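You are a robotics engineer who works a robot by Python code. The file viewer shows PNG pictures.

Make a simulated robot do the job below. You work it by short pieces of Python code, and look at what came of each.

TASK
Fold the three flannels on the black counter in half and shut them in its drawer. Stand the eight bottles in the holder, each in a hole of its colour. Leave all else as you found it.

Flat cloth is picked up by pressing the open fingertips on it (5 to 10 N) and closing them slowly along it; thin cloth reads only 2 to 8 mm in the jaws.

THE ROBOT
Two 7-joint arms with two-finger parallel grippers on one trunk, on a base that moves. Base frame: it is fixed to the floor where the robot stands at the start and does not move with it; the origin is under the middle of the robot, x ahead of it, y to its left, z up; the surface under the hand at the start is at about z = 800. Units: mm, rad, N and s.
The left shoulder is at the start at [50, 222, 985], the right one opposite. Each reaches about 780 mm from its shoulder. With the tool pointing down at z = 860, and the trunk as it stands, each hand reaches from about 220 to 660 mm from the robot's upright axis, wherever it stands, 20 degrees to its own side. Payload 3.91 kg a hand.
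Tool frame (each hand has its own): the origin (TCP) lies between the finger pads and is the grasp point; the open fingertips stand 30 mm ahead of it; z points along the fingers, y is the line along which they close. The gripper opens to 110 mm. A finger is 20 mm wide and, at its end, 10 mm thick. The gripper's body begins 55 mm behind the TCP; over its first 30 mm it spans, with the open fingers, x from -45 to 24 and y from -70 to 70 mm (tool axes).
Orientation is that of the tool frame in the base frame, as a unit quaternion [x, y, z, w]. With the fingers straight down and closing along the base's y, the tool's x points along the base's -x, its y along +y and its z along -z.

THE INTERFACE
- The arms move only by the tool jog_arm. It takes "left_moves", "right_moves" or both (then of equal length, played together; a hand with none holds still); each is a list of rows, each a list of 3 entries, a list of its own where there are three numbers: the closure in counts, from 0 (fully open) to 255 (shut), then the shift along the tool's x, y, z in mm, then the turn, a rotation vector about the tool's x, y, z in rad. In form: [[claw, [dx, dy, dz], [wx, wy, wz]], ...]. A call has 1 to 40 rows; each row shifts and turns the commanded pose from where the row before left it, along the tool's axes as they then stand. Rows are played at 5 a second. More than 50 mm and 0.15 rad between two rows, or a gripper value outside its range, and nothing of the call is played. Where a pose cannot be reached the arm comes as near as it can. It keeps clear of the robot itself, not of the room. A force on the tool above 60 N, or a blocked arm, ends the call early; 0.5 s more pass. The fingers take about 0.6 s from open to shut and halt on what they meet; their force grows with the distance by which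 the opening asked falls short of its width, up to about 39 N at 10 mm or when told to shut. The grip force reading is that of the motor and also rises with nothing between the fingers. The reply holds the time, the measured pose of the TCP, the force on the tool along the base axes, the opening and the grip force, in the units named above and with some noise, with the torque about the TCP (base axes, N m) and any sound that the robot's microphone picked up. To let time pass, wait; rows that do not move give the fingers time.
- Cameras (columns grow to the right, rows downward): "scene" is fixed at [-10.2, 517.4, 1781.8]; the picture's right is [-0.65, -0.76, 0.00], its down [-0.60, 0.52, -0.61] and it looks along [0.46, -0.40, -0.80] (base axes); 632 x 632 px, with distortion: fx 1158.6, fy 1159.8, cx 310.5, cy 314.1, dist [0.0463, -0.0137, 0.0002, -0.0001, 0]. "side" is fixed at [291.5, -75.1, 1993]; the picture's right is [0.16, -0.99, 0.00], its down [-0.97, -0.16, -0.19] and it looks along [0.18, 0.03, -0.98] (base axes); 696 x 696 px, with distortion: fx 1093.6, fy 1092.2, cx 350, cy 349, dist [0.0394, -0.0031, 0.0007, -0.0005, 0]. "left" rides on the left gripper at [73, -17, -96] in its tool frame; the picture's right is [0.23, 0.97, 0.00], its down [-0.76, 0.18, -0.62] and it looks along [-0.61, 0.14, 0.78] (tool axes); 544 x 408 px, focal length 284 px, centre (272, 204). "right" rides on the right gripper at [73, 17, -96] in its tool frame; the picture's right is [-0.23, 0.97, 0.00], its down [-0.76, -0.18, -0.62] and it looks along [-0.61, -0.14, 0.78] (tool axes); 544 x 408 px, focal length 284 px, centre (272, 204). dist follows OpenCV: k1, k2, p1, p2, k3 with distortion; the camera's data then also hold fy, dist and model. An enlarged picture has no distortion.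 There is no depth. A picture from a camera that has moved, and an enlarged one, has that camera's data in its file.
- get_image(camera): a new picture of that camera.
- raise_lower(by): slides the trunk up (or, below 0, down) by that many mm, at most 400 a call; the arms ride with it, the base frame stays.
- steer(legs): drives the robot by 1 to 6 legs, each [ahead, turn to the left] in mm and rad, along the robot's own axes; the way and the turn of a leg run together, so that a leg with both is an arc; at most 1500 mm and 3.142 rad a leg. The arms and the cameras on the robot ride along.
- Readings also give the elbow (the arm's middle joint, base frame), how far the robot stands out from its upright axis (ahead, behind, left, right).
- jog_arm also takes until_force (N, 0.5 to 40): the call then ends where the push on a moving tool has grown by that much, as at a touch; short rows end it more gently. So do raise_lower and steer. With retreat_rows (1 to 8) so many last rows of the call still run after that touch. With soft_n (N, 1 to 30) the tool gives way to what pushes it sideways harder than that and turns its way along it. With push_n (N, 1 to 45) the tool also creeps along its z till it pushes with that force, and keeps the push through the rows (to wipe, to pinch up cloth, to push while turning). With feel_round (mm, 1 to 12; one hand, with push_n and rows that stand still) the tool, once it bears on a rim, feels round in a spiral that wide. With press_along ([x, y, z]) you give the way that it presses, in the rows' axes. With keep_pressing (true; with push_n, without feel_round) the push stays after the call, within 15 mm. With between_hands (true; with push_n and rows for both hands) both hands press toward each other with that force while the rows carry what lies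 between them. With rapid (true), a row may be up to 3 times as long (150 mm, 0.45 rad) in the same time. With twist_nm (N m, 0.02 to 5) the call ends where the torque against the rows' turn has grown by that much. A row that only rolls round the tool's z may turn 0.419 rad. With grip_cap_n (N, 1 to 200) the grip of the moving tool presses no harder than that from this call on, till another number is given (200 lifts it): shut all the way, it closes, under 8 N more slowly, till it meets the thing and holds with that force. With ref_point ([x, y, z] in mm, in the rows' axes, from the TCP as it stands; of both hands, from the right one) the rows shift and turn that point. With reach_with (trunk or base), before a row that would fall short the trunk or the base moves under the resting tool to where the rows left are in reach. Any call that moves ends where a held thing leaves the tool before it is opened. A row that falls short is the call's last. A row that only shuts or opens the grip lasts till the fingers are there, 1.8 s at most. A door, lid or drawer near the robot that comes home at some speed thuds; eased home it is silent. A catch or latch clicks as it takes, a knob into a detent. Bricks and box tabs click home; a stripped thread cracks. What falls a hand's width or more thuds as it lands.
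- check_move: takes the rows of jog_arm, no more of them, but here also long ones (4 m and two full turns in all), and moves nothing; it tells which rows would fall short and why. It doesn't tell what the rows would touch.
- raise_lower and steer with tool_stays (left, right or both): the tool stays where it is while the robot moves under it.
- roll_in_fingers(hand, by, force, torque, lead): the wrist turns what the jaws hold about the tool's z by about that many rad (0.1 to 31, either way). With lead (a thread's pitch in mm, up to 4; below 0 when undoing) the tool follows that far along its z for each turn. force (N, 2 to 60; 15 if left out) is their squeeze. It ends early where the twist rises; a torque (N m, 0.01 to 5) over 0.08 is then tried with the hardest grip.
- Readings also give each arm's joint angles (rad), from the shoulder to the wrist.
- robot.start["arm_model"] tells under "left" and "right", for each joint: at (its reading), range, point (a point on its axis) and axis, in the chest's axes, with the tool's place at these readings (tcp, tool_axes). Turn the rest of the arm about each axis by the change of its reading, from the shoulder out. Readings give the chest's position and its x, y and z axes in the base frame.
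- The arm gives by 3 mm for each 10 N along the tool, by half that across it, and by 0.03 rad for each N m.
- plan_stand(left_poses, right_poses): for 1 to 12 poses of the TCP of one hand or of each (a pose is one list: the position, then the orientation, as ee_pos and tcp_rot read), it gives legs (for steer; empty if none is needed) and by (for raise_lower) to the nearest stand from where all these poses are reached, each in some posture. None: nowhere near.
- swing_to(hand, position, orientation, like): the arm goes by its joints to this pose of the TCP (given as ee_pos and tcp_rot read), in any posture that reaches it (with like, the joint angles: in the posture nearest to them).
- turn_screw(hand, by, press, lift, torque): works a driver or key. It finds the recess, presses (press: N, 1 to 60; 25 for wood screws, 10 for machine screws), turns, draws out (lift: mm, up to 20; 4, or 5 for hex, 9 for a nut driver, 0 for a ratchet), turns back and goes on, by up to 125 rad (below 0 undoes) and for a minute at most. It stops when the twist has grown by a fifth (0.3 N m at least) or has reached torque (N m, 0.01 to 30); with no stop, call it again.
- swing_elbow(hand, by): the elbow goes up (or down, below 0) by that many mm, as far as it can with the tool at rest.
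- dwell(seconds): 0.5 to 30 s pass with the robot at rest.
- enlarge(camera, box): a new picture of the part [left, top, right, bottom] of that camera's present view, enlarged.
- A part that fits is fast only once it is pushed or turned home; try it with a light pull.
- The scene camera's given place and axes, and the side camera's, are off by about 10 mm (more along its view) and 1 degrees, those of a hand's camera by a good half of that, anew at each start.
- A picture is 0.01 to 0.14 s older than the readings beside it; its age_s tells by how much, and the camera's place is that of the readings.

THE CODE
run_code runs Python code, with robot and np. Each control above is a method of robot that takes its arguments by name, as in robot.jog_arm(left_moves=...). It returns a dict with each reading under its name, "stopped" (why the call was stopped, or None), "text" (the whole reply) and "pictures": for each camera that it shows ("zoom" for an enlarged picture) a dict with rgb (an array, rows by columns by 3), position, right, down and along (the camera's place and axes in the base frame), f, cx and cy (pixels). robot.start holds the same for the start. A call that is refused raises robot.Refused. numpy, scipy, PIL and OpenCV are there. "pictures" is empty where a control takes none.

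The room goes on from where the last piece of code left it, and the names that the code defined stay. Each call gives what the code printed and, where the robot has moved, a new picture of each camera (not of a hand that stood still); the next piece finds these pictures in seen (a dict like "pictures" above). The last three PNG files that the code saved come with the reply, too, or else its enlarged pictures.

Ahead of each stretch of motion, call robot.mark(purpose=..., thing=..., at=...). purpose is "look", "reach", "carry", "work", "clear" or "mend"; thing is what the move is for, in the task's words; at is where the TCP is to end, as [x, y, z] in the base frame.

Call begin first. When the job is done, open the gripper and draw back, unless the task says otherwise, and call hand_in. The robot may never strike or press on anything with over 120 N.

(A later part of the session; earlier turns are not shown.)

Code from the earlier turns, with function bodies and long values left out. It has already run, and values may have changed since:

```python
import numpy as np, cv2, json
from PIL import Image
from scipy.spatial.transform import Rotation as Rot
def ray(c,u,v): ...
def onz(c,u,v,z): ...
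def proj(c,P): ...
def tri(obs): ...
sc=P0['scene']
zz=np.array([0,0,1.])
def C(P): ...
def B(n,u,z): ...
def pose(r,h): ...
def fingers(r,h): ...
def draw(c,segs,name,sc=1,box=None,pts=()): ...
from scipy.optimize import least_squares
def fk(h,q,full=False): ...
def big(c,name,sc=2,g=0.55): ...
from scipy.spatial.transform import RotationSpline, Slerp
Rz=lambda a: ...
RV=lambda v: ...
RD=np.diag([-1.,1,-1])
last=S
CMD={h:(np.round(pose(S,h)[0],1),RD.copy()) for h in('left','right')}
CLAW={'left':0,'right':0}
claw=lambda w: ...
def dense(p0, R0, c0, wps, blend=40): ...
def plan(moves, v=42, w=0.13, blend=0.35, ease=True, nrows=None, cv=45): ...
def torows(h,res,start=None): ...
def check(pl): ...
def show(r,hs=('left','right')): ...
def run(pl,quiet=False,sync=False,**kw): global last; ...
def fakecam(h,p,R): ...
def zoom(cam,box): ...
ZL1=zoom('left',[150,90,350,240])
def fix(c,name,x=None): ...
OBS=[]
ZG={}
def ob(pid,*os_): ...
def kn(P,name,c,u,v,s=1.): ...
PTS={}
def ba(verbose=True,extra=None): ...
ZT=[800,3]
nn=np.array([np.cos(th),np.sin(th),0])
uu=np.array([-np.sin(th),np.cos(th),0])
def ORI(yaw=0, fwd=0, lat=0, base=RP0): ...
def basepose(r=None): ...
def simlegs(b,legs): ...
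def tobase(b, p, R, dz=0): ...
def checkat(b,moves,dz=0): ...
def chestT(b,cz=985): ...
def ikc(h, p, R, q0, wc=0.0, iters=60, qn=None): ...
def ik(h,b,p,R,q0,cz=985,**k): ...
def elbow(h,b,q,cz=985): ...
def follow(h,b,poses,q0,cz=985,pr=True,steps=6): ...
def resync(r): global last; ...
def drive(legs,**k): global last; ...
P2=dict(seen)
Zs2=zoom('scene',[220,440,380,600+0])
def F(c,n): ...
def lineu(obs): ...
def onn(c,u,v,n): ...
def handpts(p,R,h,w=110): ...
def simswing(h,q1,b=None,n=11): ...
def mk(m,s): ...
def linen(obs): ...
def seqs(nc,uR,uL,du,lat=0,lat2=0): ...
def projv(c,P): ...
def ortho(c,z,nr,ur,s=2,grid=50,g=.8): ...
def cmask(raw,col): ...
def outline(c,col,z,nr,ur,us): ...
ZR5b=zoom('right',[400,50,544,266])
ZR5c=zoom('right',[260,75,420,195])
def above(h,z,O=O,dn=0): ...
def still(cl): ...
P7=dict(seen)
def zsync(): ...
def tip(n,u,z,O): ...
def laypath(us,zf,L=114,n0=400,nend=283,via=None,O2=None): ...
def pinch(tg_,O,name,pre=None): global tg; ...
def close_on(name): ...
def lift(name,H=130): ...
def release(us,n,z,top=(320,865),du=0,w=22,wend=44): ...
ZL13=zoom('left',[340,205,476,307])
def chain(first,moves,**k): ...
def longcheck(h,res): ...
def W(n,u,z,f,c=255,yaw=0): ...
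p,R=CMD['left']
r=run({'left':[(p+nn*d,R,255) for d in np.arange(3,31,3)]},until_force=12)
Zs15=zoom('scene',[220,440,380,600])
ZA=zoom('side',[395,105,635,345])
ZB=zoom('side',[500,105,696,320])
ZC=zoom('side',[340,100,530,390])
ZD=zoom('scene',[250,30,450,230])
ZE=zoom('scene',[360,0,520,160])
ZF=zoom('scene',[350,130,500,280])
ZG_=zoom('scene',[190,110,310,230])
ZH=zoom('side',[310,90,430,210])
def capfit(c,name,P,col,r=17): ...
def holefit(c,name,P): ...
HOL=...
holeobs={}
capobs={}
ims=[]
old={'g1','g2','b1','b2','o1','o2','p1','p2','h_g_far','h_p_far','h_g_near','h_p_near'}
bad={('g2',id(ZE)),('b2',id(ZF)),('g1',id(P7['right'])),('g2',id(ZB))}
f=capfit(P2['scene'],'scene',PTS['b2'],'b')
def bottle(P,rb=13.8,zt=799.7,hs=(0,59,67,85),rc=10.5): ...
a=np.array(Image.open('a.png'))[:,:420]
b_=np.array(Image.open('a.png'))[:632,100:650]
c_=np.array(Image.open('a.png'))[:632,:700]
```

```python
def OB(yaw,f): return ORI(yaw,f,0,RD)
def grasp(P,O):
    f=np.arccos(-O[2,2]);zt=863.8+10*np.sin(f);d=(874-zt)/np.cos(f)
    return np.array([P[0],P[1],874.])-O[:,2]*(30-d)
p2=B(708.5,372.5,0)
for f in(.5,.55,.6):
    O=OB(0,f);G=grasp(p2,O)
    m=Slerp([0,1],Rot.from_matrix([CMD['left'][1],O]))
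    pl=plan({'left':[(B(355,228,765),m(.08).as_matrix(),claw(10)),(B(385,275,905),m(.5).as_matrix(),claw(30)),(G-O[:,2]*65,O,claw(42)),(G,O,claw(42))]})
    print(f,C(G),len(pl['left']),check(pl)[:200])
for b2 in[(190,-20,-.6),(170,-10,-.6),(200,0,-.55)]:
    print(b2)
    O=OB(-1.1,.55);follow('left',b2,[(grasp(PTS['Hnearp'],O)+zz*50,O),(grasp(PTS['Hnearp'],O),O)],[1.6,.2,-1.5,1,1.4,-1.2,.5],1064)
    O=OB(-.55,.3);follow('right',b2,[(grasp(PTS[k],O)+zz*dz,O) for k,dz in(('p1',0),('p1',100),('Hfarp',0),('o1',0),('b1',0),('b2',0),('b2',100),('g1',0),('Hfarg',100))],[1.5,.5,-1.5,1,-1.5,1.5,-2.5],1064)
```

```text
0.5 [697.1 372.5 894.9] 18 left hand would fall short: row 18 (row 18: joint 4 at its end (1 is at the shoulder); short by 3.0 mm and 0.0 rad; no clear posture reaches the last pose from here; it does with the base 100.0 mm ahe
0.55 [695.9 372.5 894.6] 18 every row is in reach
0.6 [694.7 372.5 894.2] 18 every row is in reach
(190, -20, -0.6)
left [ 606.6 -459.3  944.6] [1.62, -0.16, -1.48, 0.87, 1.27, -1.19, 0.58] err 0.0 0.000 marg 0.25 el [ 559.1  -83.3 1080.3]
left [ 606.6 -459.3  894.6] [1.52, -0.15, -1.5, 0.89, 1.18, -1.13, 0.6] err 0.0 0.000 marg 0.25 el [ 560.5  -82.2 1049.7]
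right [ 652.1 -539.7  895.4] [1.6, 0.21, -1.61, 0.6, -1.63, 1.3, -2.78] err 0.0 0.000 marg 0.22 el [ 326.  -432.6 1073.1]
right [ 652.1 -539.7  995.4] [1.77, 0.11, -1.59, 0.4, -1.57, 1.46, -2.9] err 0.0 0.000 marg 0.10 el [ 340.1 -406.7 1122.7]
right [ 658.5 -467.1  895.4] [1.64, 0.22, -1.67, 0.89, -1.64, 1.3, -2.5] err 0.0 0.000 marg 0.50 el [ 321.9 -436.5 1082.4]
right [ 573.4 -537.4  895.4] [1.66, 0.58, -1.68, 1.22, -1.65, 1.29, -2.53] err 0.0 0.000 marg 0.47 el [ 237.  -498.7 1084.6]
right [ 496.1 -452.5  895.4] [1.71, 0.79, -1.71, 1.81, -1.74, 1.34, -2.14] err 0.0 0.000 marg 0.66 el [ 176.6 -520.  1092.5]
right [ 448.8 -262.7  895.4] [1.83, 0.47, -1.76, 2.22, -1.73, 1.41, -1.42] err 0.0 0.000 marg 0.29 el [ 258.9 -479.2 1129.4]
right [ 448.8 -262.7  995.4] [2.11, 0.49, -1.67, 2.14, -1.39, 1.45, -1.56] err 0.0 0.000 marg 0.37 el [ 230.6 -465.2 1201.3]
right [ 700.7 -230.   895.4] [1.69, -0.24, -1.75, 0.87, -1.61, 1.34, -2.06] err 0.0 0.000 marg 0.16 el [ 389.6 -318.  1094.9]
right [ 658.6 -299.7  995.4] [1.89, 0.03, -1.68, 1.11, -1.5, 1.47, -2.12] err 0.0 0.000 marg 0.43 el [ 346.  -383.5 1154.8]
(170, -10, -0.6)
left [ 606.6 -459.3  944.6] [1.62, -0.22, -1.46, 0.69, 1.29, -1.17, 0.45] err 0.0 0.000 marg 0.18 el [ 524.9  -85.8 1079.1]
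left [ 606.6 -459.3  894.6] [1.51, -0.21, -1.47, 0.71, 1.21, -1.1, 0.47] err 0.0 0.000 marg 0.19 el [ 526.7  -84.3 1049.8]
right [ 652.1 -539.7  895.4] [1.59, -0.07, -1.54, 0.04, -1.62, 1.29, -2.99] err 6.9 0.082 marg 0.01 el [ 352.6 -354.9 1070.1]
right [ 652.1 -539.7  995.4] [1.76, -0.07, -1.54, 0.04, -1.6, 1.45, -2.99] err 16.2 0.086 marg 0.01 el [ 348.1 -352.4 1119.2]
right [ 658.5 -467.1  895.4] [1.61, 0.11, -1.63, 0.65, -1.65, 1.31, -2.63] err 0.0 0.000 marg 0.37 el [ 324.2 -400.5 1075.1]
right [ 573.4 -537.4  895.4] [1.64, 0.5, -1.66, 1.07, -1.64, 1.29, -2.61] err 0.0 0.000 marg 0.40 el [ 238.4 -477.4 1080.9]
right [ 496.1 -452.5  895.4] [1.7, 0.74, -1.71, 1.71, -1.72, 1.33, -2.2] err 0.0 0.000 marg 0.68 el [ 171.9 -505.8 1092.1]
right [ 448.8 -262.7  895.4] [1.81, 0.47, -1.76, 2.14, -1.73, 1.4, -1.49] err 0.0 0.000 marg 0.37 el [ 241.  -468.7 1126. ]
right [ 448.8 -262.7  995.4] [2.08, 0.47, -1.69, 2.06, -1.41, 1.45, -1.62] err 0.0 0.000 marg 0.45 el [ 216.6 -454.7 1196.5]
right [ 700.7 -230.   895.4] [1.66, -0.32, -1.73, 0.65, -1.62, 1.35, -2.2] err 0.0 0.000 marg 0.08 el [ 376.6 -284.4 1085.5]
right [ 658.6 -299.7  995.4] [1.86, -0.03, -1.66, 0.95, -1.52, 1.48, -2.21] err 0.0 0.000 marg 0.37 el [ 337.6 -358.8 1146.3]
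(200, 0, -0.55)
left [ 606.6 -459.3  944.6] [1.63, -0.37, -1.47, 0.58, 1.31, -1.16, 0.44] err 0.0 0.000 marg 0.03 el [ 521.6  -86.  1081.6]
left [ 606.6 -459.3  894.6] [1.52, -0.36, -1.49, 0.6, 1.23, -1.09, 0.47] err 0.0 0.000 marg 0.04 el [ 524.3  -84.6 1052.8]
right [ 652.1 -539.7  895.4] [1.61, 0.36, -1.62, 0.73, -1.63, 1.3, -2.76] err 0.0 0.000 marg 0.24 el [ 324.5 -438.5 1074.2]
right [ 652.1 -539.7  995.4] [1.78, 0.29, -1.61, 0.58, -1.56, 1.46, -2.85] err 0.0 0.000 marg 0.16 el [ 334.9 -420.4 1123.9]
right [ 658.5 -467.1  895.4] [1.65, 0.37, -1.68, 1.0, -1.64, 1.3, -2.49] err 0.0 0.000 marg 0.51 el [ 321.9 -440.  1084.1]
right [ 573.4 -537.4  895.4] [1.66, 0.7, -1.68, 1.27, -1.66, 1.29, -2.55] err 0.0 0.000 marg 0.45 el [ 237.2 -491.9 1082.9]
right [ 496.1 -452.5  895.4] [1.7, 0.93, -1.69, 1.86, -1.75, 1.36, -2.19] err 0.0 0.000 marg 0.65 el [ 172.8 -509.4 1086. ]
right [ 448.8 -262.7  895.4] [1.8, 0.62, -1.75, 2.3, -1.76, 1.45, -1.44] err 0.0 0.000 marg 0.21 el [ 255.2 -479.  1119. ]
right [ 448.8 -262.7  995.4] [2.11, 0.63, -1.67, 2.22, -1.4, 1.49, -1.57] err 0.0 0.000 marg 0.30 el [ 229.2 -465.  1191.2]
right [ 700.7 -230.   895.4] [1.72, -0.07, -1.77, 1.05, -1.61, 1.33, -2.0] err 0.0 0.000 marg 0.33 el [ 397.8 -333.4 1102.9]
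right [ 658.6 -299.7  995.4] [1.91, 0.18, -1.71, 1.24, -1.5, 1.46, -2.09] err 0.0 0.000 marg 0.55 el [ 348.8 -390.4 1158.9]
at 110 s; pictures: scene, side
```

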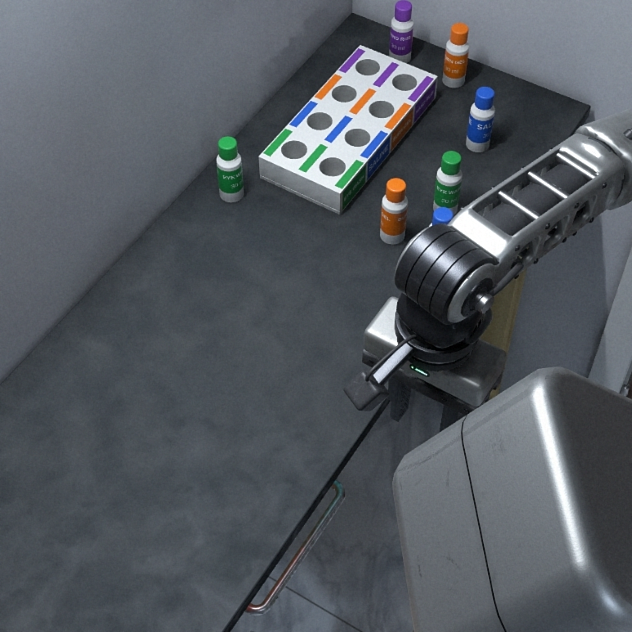

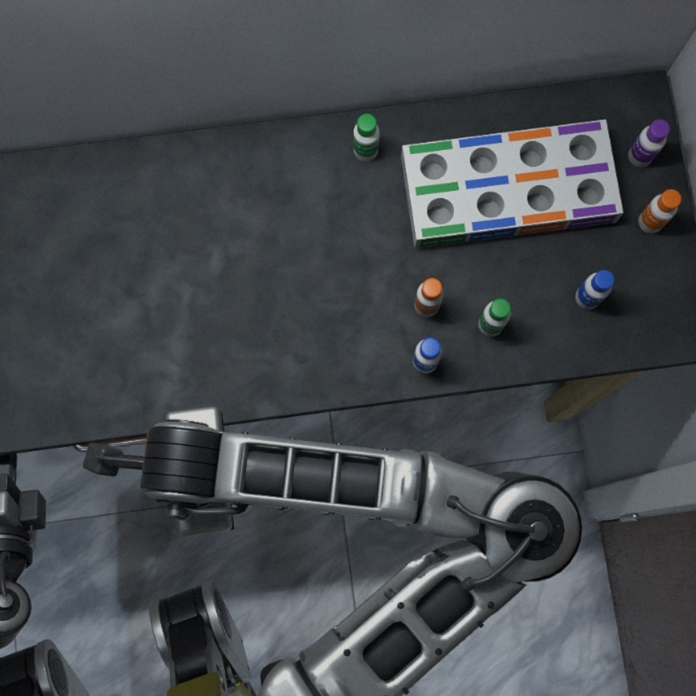

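```python
print(last['t'],C(CMD['left'][0]),C(pose(last,'left')[0]),CLAW)
O=OB(0,.6);G=grasp(p2,O)
m=Slerp([0,1],Rot.from_matrix([CMD['left'][1],O]))
pl=plan({'left':[(B(355,228,765),m(.08).as_matrix(),claw(10)),(B(385,275,905),m(.5).as_matrix(),claw(30)),(G-O[:,2]*55,O,claw(42))]})
t=check(pl);print(len(pl['left']),t)
pR,RR=CMD['right'];hr=handpts(pR,RR,'right')
ok=True
for q,Q,c in pl['left']:
    hp=handpts(q,Q,'left',30);bad_=hp[(hp[:,0]>404)&(hp[:,2]>775)&(hp[:,2]<812)]
    if len(bad_): ok=False;print('near edge',C(q),bad_)
if t.startswith('every') and ok:
    robot.mark(purpose='clear',thing='drawer',at=B(355,228,765).tolist())
    robot.mark(purpose='reach',thing='purple bottle',at=G.tolist())
    r=run(pl)
```

```text
110.1 [422.4 219.8 745.3] [422.4 219.8 745.3] {'left': 255, 'right': 162}
16 every row is in reach
near edge [366.7 227.1 763.1] [[404.5 220.6 775.5]]
at 110 s; pictures: scene, side
```

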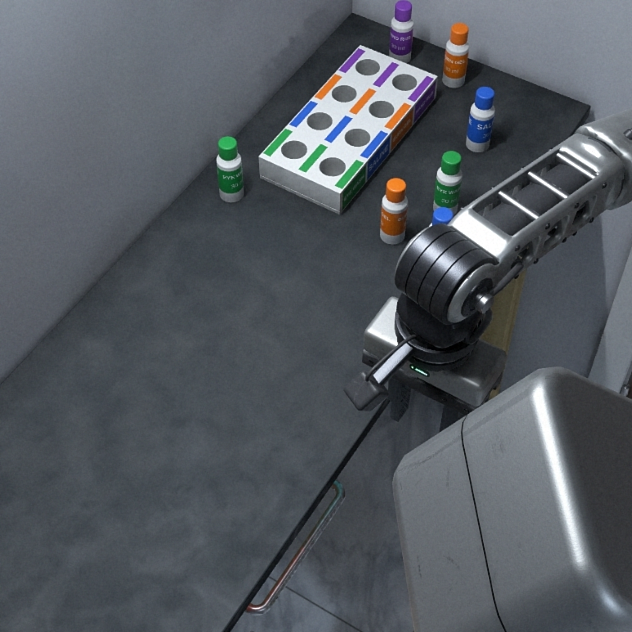

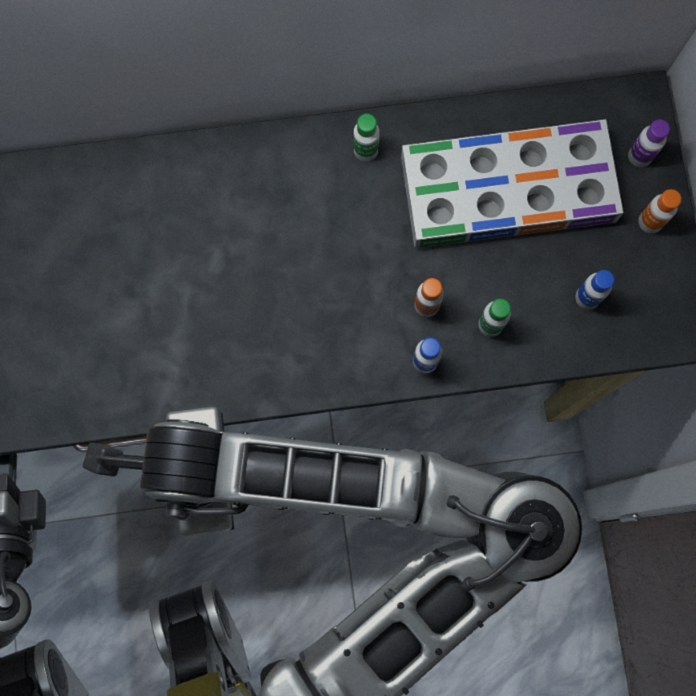

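```python
print(last['t'],C(CMD['left'][0]))
O=OB(0,.6);G=grasp(p2,O)
m=Slerp([0,1],Rot.from_matrix([CMD['left'][1],O]))
pl=plan({'left':[(B(338,226,758),m(.08).as_matrix(),claw(10)),(B(372,275,905),m(.5).as_matrix(),claw(30)),(G-O[:,2]*55,O,claw(42))]})
t=check(pl);print(len(pl['left']),t[:250])
ok=True
for q,Q,c in pl['left']:
    hp=handpts(q,Q,'left',30);bad_=hp[(hp[:,0]>404)&(hp[:,2]>775)&(hp[:,2]<812)]
    if len(bad_): ok=False;print('near edge',C(q),bad_)
if t.startswith('every') and ok:
    robot.mark(purpose='reach',thing='purple bottle',at=G.tolist())
    r=run(pl)
```

```text
110.1 [422.4 219.8 745.3]
17 every row is in reach
t 114.0 stopped None base [-31.6, 150.1, 0.504] out [710.0, 290.0, 320.0, 570.0] chest [-34.1, 156.6, 1063.4]
left C [663.1 372.9 941.4] err [-0.5  0.4  1.8] rerr 0.008 F [-2.6  0.1 -0.2] w 42.2 gf 0.0 q [1.365, 0.141, -0.948, 0.942, 0.784, -1.344, 0.421] el [ 297.2  473.9 1014. ]
   left joints allow a turn about the tool's z of [3.491, -3.142]
at 114 s; pictures: scene, left, side
```

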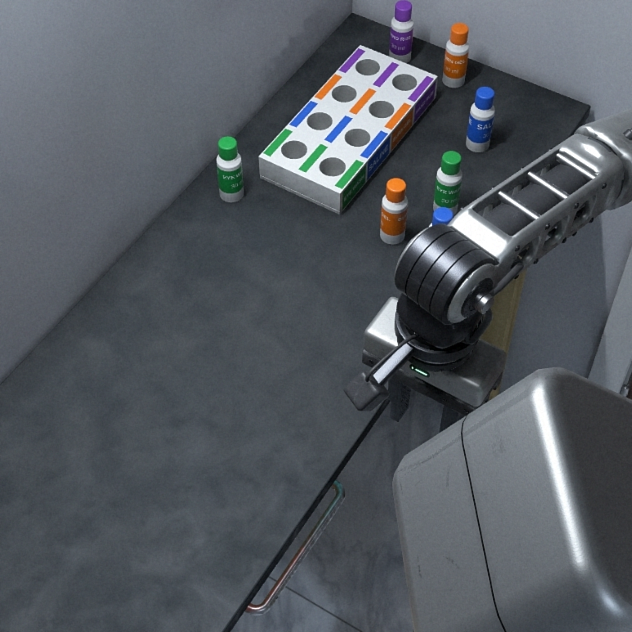

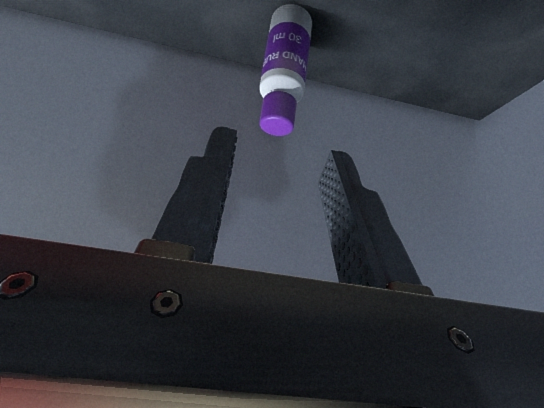

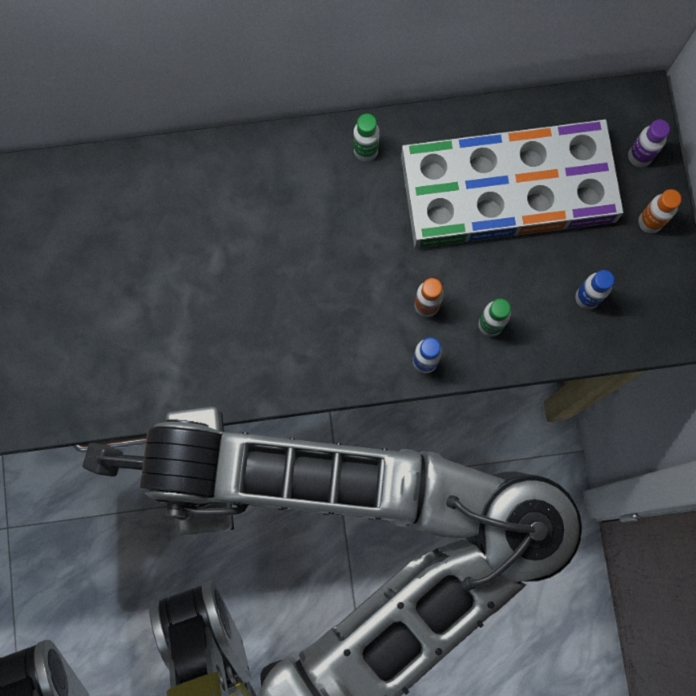

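```python
P15=dict(seen)
ZL15=zoom('left',[184,0,384,150])
def bottle(P,zb=799.7,ax=None):
    ax=zz if ax is None else ax;e1=np.cross(ax,uu);e1/=np.linalg.norm(e1);e2=np.cross(ax,e1)
    an=np.linspace(0,2*np.pi,33);segs=[];b0=np.array([P[0],P[1],zb])
    for h_,r_ in((0,14),(55,14),(64,10.5),(82,10.3)):
        pts=[b0+ax*h_+r_*(np.cos(a)*e1+np.sin(a)*e2) for a in an];segs+=list(zip(pts[:-1],pts[1:]))
    return segs
f=capfit(ZL15,'left',B(708.5,372.5,873),'p');Pn=onz(F(ZL15,'left'),f[0],f[1],872.6);print('cap',C(Pn),np.array(f[4])/f[5])
f0=capfit(ZL1,'left',PTS['p2'],'p');print('tri',*[C(x) if i==0 else x for i,x in enumerate(tri([(F(ZL15,'left'),f[0],f[1]),(F(ZL1,'left'),f0[0],f0[1])]))])
draw(F(ZL15,'left'),bottle(Pn)+fingers(last,'left'),'a.png',2)
```

```text
cap [708.9 371.6 872.6] [22.  28.5]
tri [709.4 371.8 872.5] [0.3, 0.3]
at 114 s; pictures: a.png
```

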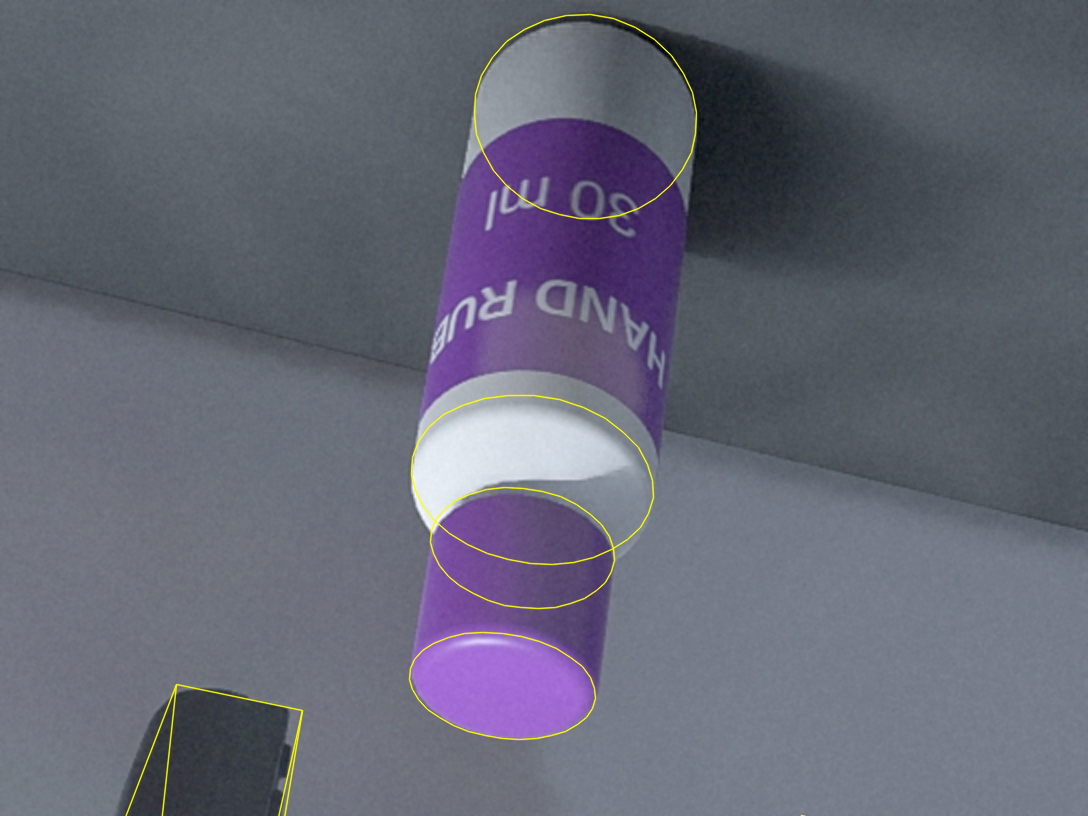

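```python
L15=F(P15['left'],'left');print('wall',C(onz(L15,0,12,799.7)),C(onz(L15,478,119,799.7)),'right wall',C(onz(F(ZB,'side'),607,0,799.7)),C(onz(F(sc,'scene'),352,13,799.7)),C(onz(F(sc,'scene'),590,104,799.7)))
CMD['left']=(pose(last,'left')[0],CMD['left'][1])
p2=B(709.3,371.7,0);G=grasp(p2,O)
pl=plan({'left':[(G,O,claw(36))]},v=20)
robot.mark(purpose='reach',thing='purple bottle',at=G.tolist())
r=run(pl)
r=run({'left':[(G,O,255)]},grip_cap_n=12)
pG,RG=pose(r,'left');INH={'left':(RG.T@(np.array([p2[0],p2[1],799.7])-pG),RG.T@zz)}
print(INH)
```

```text
wall [764.1 154.3 799.7] [754.3 561.5 799.7] right wall [ 713.2 -590.4  799.7] [ 754.8 -587.   799.7] [ 415.8 -590.7  799.7]
t 115.4 stopped None base [-31.6, 150.1, 0.504] out [740.0, 290.0, 290.0, 570.0] chest [-34.0, 156.6, 1063.4]
left C [695.6 371.4 894.1] err [ 0.1 -0.3 -0.1] rerr 0.008 F [-0.7  0.   1.7] w 36.1 gf 0.0 q [1.374, 0.0, -0.949, 0.597, 0.773, -1.145, 0.293] el [ 306.8  433.4 1016. ]
   left joints allow a turn about the tool's z of [3.316, -2.793]
t 116.8 stopped None base [-31.6, 150.1, 0.504] out [740.0, 290.0, 290.0, 570.0] chest [-34.0, 156.6, 1063.4]
left C [695.5 371.6 894.2] err [ 0.1 -0.1 -0. ] rerr 0.008 F [-0.6 -0.   1.7] w 19.9 gf 10.6 q [1.374, 0.002, -0.949, 0.597, 0.773, -1.145, 0.293] el [ 306.8  433.4 1016. ]
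   left_mean force [-0.65, -0.36, 1.68]
   right_mean force [-1.88, -1.9, -1.49]
   left joints allow a turn about the tool's z of [3.316, -2.793]
{'left': (array([42.6,  0.3, 85.5]), array([-0.6, -0. , -0.8]))}
at 117 s; pictures: scene, left, side
```

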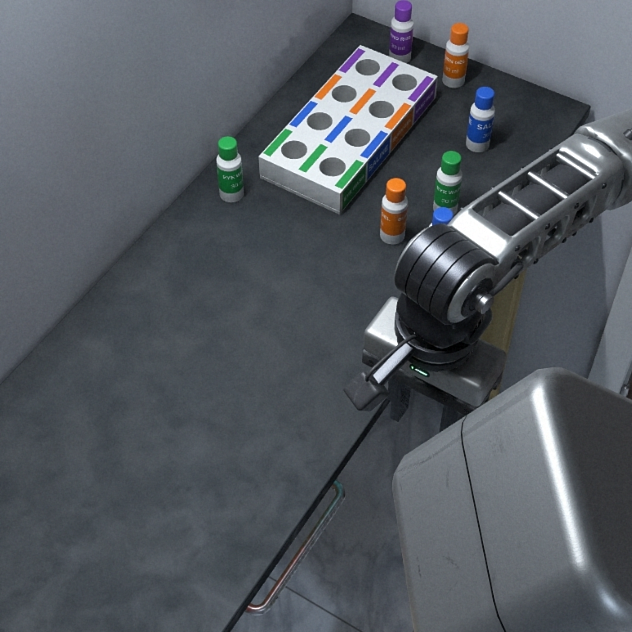

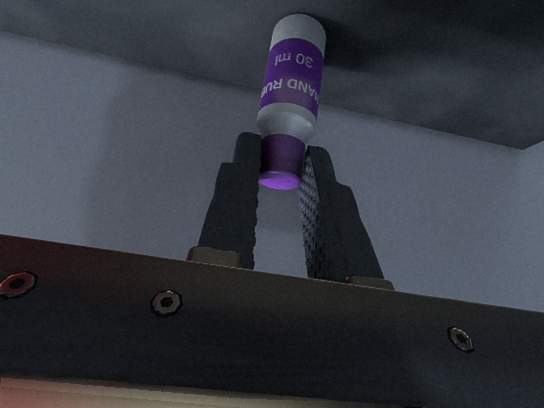

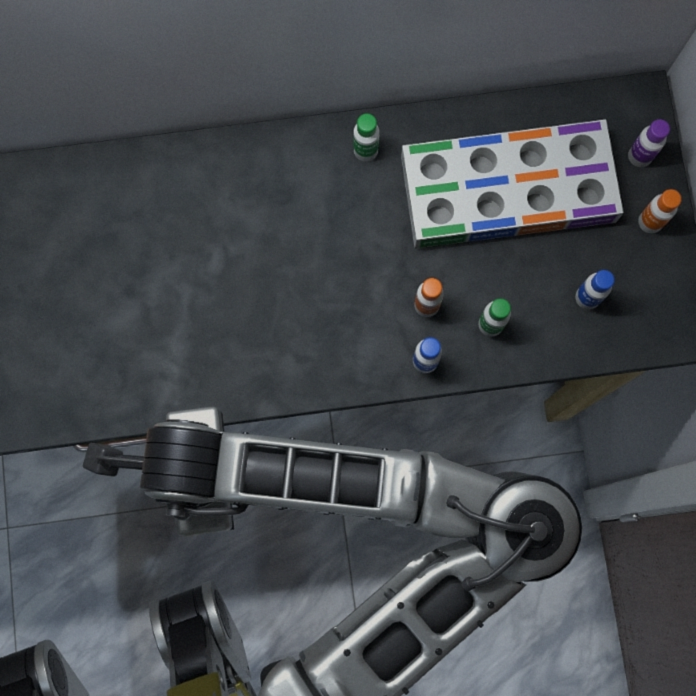

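```python
ZL16=zoom('left',[190,0,390,150]);r16=last
bb=basepose();o,M=chestT(bb,0)
pl=plan({'left':[(G+zz*45-nn*8,O,255),(o+M@[570,50,1005],OB(bb[2]-.25,.6),255)],
         'right':[(CMD['right'][0]+zz*25,None,None),(o+M@[290,-135,1000],OB(bb[2]-1.0,.1),claw(40))]},v=34)
t=check(pl);print(len(pl['left']),t[:250])
goal=np.array([195,-15,-.6])
so=least_squares(lambda x:(simlegs(bb,[[40,x[0]],[x[1],0],[70,x[2]]])-goal)*[1,1,200],[-1.1,150,.3]).x
legs=[[40,so[0]],[so[1],0],[70,so[2]]];print(np.round(legs,2).tolist())
if t.startswith('every'):
    robot.mark(purpose='carry',thing='purple bottle',at=grasp(PTS['Hnearp'],OB(-1.1,.6)).tolist())
    r=run(pl)
    b_=bb.copy();el={h:M.T@(np.array(last[h+'_elbow'])-o) for h in('left','right')};lo=0
    for d,a in legs:
        for k in range(5):
            b_=simlegs(b_,[[d/5,a/5]]);o2,M2=chestT(b_,0);e=C(o2+M2@el['right']);lo=min(lo,e[1])
    print('right elbow min u',lo,'final',e,'left elbow',C(o2+M2@el['left']),'left hand',C(o2+M2@[570,50,1005]))
    if lo>-520 and last['left_gripper_width']>17 and not r['stopped']: r=drive(legs)
```

```text
9 every row is in reach
[[40.0, -1.09], [148.85, 0.0], [70.0, 0.28]]
t 119.1 stopped None base [-31.6, 150.1, 0.504] out [600.0, 290.0, 360.0, 460.0] chest [-33.9, 156.6, 1064.4]
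left C [ 560.   327.5 1004.1] err [-0.4  0.6 -0.9] rerr 0.008 F [-0.2 -0.4 -0.8] w 19.9 gf 10.8 q [1.353, 0.284, -0.932, 1.534, 0.853, -1.684, 0.702] el [ 281.9  513.1 1013. ]
right C [323.4  88.4 999. ] err [-1.5  0.6 -1. ] rerr 0.009 F [-2.  -1.7 -0.7] w 39.3 gf 0.1 q [1.899, 0.714, -1.396, 2.286, -1.18, 1.785, -0.525] el [ 364.2 -177.  1144. ]
   left joints allow a turn about the tool's z of [3.84, -2.967]
   right joints allow a turn about the tool's z of [4.189, -2.443]
right elbow min u -501.43831969228455 final [ 193.6 -501.4 1144. ] left elbow [ 636.2   34.4 1013. ] left hand [ 693.7 -295.6 1005. ]
t 124.4 stopped None base [189.5, 38.8, -0.326] out [600.0, 290.0, 360.0, 470.0] chest [190.3, 39.3, 1064.4]
left C [ 686.5 -307.5 1004.1] err [-0.2  0.3 -0.9] rerr 0.008 F [-1.4  2.2  0.3] w 19.9 gf 10.6 q [1.353, 0.283, -0.932, 1.532, 0.852, -1.684, 0.7] el [ 635.2   22.7 1013. ]
right C [ 350.6 -294.9  998.7] err [-0.7  1.1 -1.3] rerr 0.009 F [-0.5  0.7 -1.4] w 39.3 gf 0.0 q [1.897, 0.717, -1.395, 2.288, -1.182, 1.785, -0.524] el [ 182.6 -505.2 1144. ]
base C [193.488, -17.919, -0.619] planned [195.08, -15.045, -0.6]
at 124 s; pictures: scene, right, left, side, 207_zoom.png
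```

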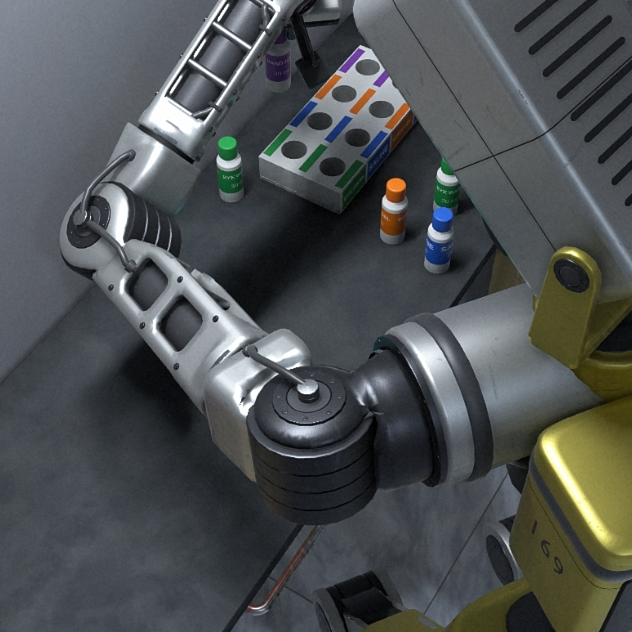

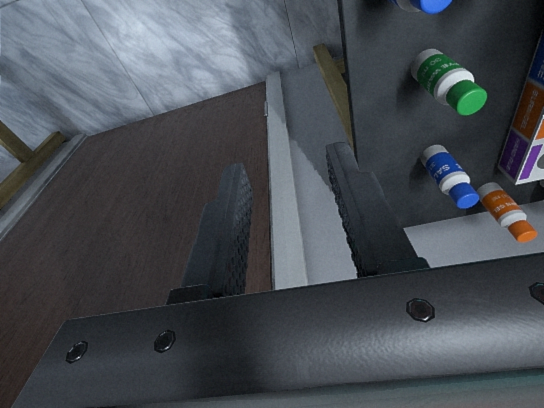

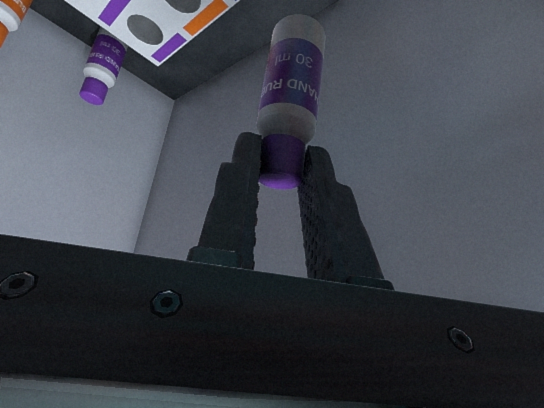

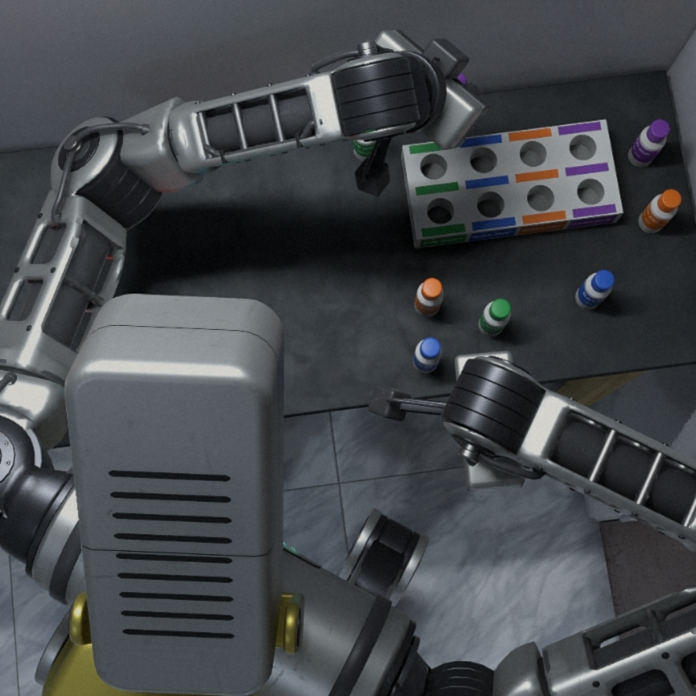

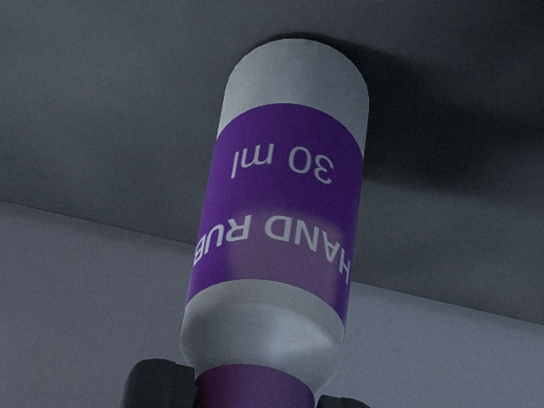

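```python
P17=dict(seen);resync(last)
def holdpose(h,P,zb,Rt): return np.array([P[0],P[1],zb])-Rt@INH[h][0]
Rt=Rz(-1.1)@RG
Hn=PTS['Hnearp']
hv=holdpose('left',Hn,842,Rt)
pl=plan({'left':[(holdpose('left',Hn+uu*12+nn*5,885,Rt),Rt,255),(hv,Rt,255)]},v=30,blend=.5)
t=check({'left':pl['left']+[(holdpose('left',Hn,802,Rt),Rt,255)]});print(len(pl['left']),t[:250])
if t.startswith('every'):
    robot.mark(purpose='carry',thing='purple bottle',at=holdpose('left',Hn,803,Rt).tolist())
    r=run(pl)
    ZL18=zoom('left',[190,0,390,150]);im=robot.get_image(camera='left')['pictures']['left']
    p,R=pose(last,'left');b0=p+R@INH['left'][0];print('bottom',C(b0),'hole',C(Hn))
    def ring(P,r_=15):
        an=np.linspace(0,2*np.pi,33);pts=[P+r_*(np.cos(a)*nn+np.sin(a)*uu) for a in an];return list(zip(pts[:-1],pts[1:]))
    draw(F(ZL18,'left'),bottle(b0,b0[2],R@INH['left'][1])+ring(Hn),'a.png',2)
```

```text
9 every row is in reach
t 126.6 stopped None base [189.7, 38.7, -0.326] out [620.0, 290.0, 290.0, 470.0] chest [190.4, 39.1, 1064.4]
left C [ 605.5 -458.2  936.4] err [-0.5  0.1 -0.1] rerr 0.005 F [0.4 1.2 2.1] w 19.9 gf 10.5 q [1.347, -0.161, -1.052, 1.007, 0.757, -1.367, 0.522] el [ 558.6  -84.6 1010. ]
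   left joints allow a turn about the tool's z of [3.665, -2.793]
bottom [ 612.2 -470.3  841.9] hole [ 612.3 -470.6  834.1]
at 127 s; pictures: scene, left, side, a.png
```

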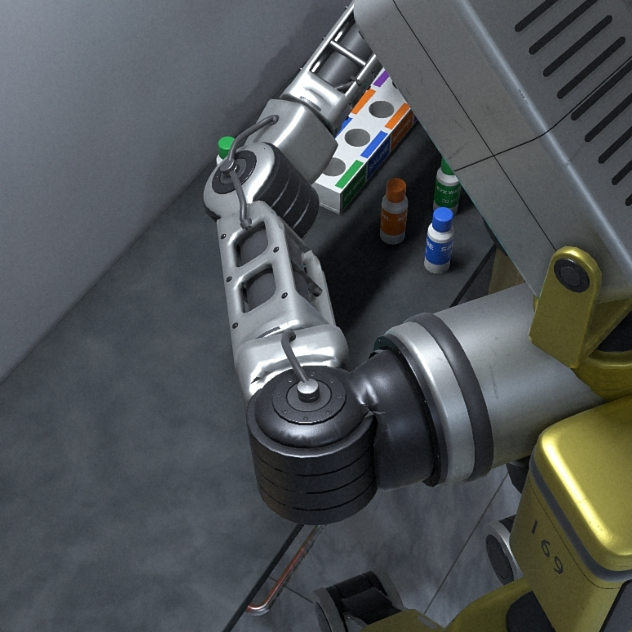

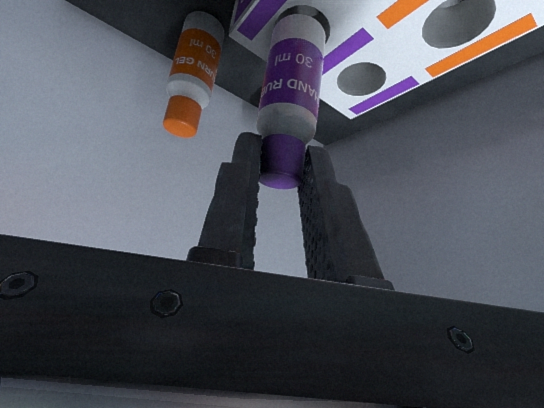

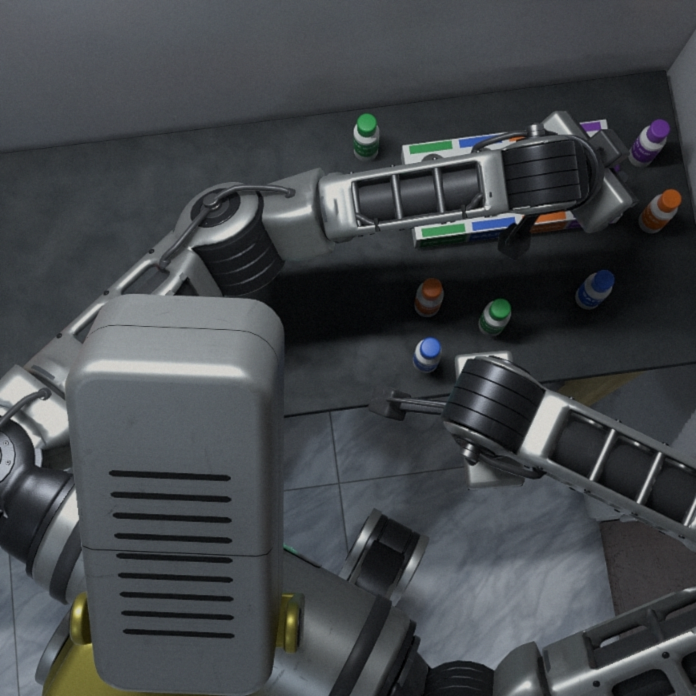

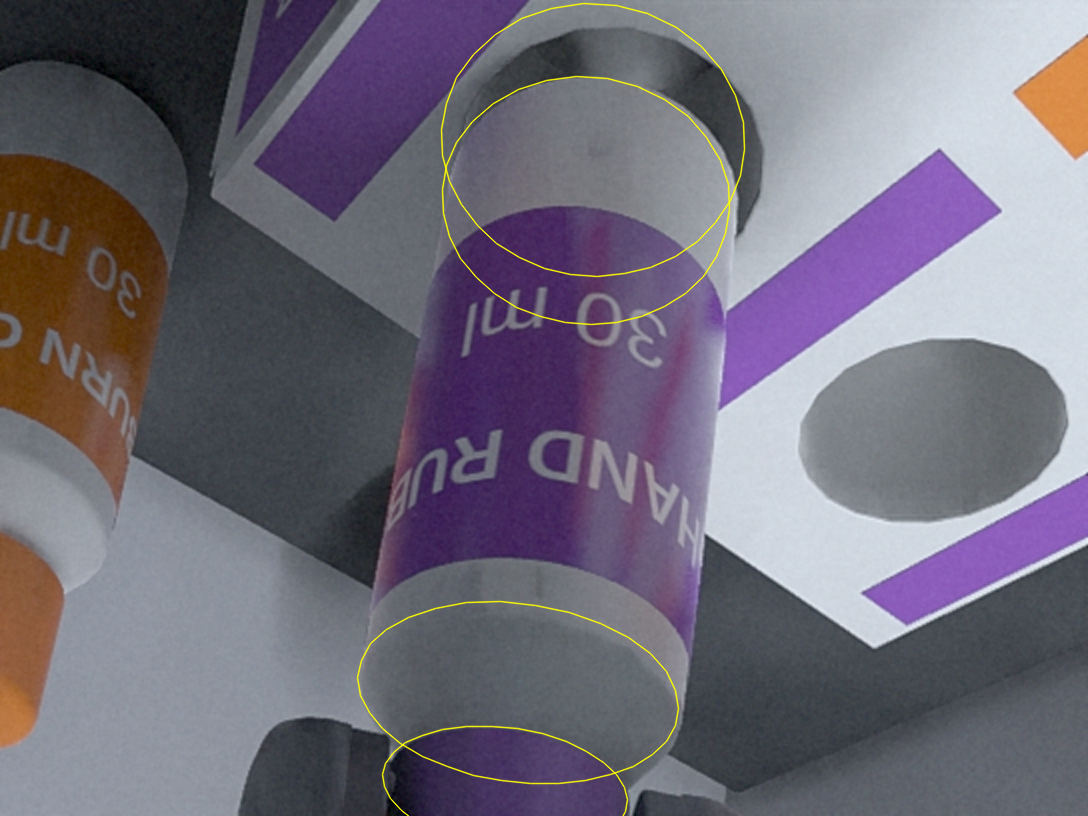

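```python
ZL19=zoom('left',[250,0,544,220])
def gray(c,s=.8): return cv2.GaussianBlur(cv2.cvtColor(np.ascontiguousarray(c['rgb']),cv2.COLOR_RGB2GRAY).astype(np.float32),(0,0),s)
def rimpts(c,name,P,mask=None,lo=11,hi=19,n=72):
    cc=F(c,name);g=gray(c);an=np.linspace(0,2*np.pi,n,endpoint=False);rs=np.arange(lo,hi,.05)
    X=P+(np.cos(an)[:,None,None]*nn+np.sin(an)[:,None,None]*uu)*rs[None,:,None]
    x,y=projv(cc,X);v=cv2.remap(g,x.astype(np.float32),y.astype(np.float32),cv2.INTER_LINEAR)
    d=v[:,12:]-v[:,:-12];j=d.argmax(1)+6;i=np.arange(n);H_,W_=g.shape
    ok=(d.max(1)>14)&(x.min(1)>1)&(x.max(1)<W_-2)&(y[i,j]>3)&(y.max(1)<H_-2)&(j>8)&(j<len(rs)-9)
    px=np.c_[x[i,j],y[i,j]]
    if mask is not None: ok&=np.array([cv2.pointPolygonTest(mask,(float(a),float(b)),True)<-4 for a,b in px])
    return px[ok]
def hullof(c,name,segs): return cv2.convexHull(np.array([proj(F(c,name),a) for a,b in segs],np.float32))
def holderfit(c,name,keys,masks=(),RH_=15.05,zsig=2.,t0=np.zeros(3)):
    cc=F(c,name);t=np.array(t0,float)
    for it in range(3):
        D=[]
        for k in keys:
            px=rimpts(c,name,PTS[k]+t,lo=11 if it==0 else 13,hi=19 if it==0 else 17)
            for mk_ in masks: px=px[[cv2.pointPolygonTest(mk_,(float(a),float(b)),True)<-5 for a,b in px]] if len(px) else px
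            if len(px)>5: D.append((k,np.array([ray(cc,a,b)[1] for a,b in px])))
        def res(t):
            out=[]
            for k,d in D:
                P=PTS[k]+t;X=cc['position']+d*((P[2]-cc['position'][2])/d[:,2])[:,None]
                out+=list((np.linalg.norm(X[:,:2]-P[:2],axis=1)-RH_)/.25)
            return np.r_[out,t[2]/zsig*3]
        t=least_squares(res,t,loss='cauchy').x
    e=res(t)[:-1]*.25
    return t,{k:len(d) for k,d in D},round(float(np.median(abs(e))),2)
p,R=pose(last,'left');b0=p+R@INH['left'][0];ax=R@INH['left'][1]
mk_=hullof(ZL19,'left',bottle(b0,b0[2],ax))
for zs in(.01,2,20):
    t_,cnt,e=holderfit(ZL19,'left',['Hnearp','Hfarp','Hfaro'],[mk_],zsig=zs,t0=B(1,-2,0));print(zs,C(t_),cnt,e)
t_,cnt,e=holderfit(ZL19,'left',['Hnearp','Hfarp','Hfaro'],[mk_],t0=B(1,-2,0))
# bottle: sides of the label and of the foot, and the foot's near arc, picked in the doubled picture
def bfit(c,name,side,foot,b0,ax,sc=2):
    cc=F(c,name);o_=cc['position']
    def res(x):
        b=b0+x[0]*nn+x[1]*uu;out=[]
        for u,v in side:
            d=ray(cc,u/sc,v/sc)[1];m=np.cross(d,ax);out.append(abs((b-o_)@m)/np.linalg.norm(m)-14)
        for u,v in foot:
            d=ray(cc,u/sc,v/sc)[1];X=o_+d*((b+ax*1.0-o_)@ax)/(d@ax);out.append(np.linalg.norm(X-b-ax)-13.8)
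        return out
    s=least_squares(res,[0,0]);return s.x,s.fun
print(bfit(ZL18,'left',[(434,260),(725,310),(383,540),(700,580),(737,215),(447,180)],[(590,78),(520,90),(670,102)],b0,ax))
draw(F(ZL19,'left'),sum([ring(PTS[k]+t_) for k in('Hnearp','Hfarp','Hfaro')],[]),'a.png',2)
```

```text
0.01 [ 2.7 -0.3  0. ] {'Hnearp': 35, 'Hfarp': 72, 'Hfaro': 54} 0.1
2 [ 2.6 -0.2  0.1] {'Hnearp': 35, 'Hfarp': 72, 'Hfaro': 54} 0.1
20 [ 2.7 -0.2  0. ] {'Hnearp': 35, 'Hfarp': 72, 'Hfaro': 54} 0.1
(array([-0.1,  1. ]), array([-0.1, -0.1,  0.2,  0.1,  0.2, -0. , -0. ,  0.1, -0.1]))
at 127 s; pictures: a.png
```

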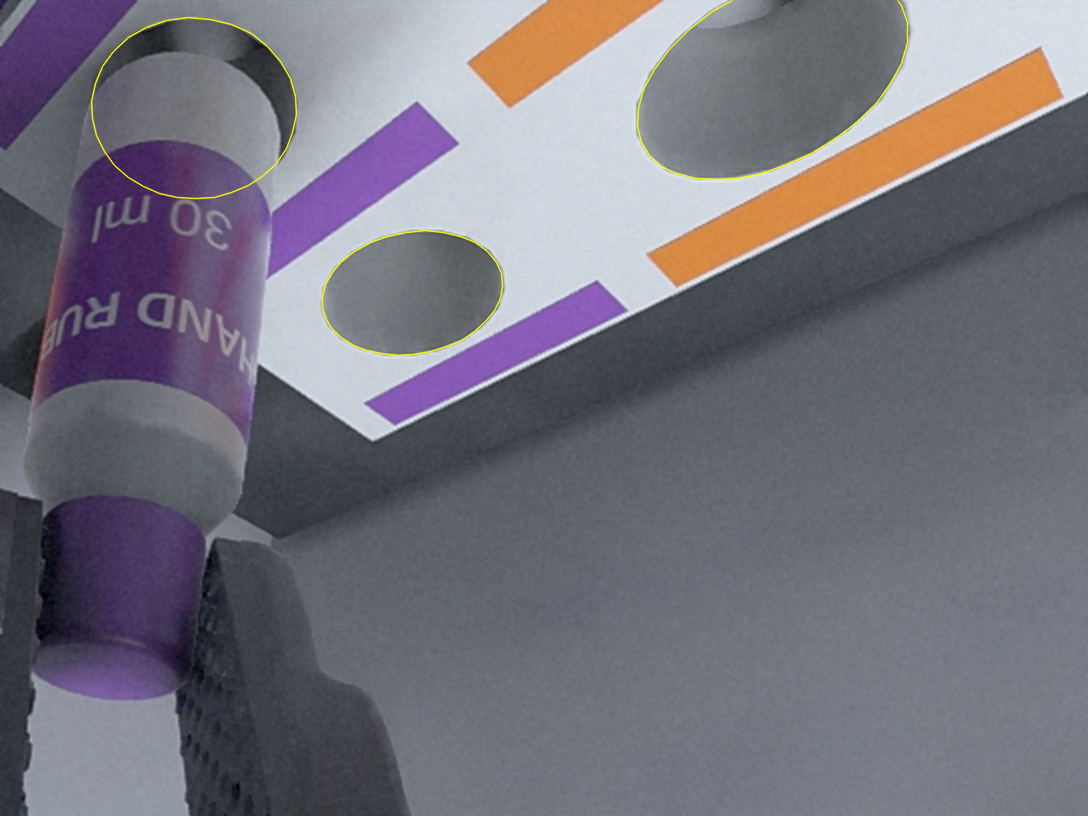

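```python
def insert(h,corr,zb0,zend=800.5,uf=5):
    p,R=CMD[h];q=p+corr[0]*nn+corr[1]*uu
    ds=[1.5,4]+list(np.linspace(4,zb0-zend,int(np.ceil((zb0-zend-4)/4.8))+1)[1:])
    r=run({h:[(q-zz*d,R,255) for d in ds]},until_force=uf)
    p,R=pose(r,h);print('foot',C(p+R@INH[h][0]));return r
r=insert('left',(2.85,-1.5),841.9)
```

```text
t 129.3 stopped stopped in row 10 (left hand): the force on the tool changed by as much as was asked; the commanded pose now lies on the row's line, as far along as the tool got base [189.7, 38.7, -0.326] out [620.0, 290.0, 290.0, 470.0] chest [190.3, 39.1, 1064.1]
left C [ 608.8 -459.3  900.2] err [0. 0. 0.] rerr 0.000 F [-0.5  1.3  2. ] w 19.9 gf 10.6 q [1.299, -0.147, -1.107, 0.995, 0.749, -1.292, 0.534] el [558.8 -80.5 994. ]
   left joints allow a turn about the tool's z of [3.665, -2.793]
   stopped in row 10 (left hand) the force on the tool changed by as much as was asked; the commanded pose now lies on the row's line, as far along as the tool got
foot [ 615.5 -471.5  805.7]
at 129 s; pictures: scene, left, side
```

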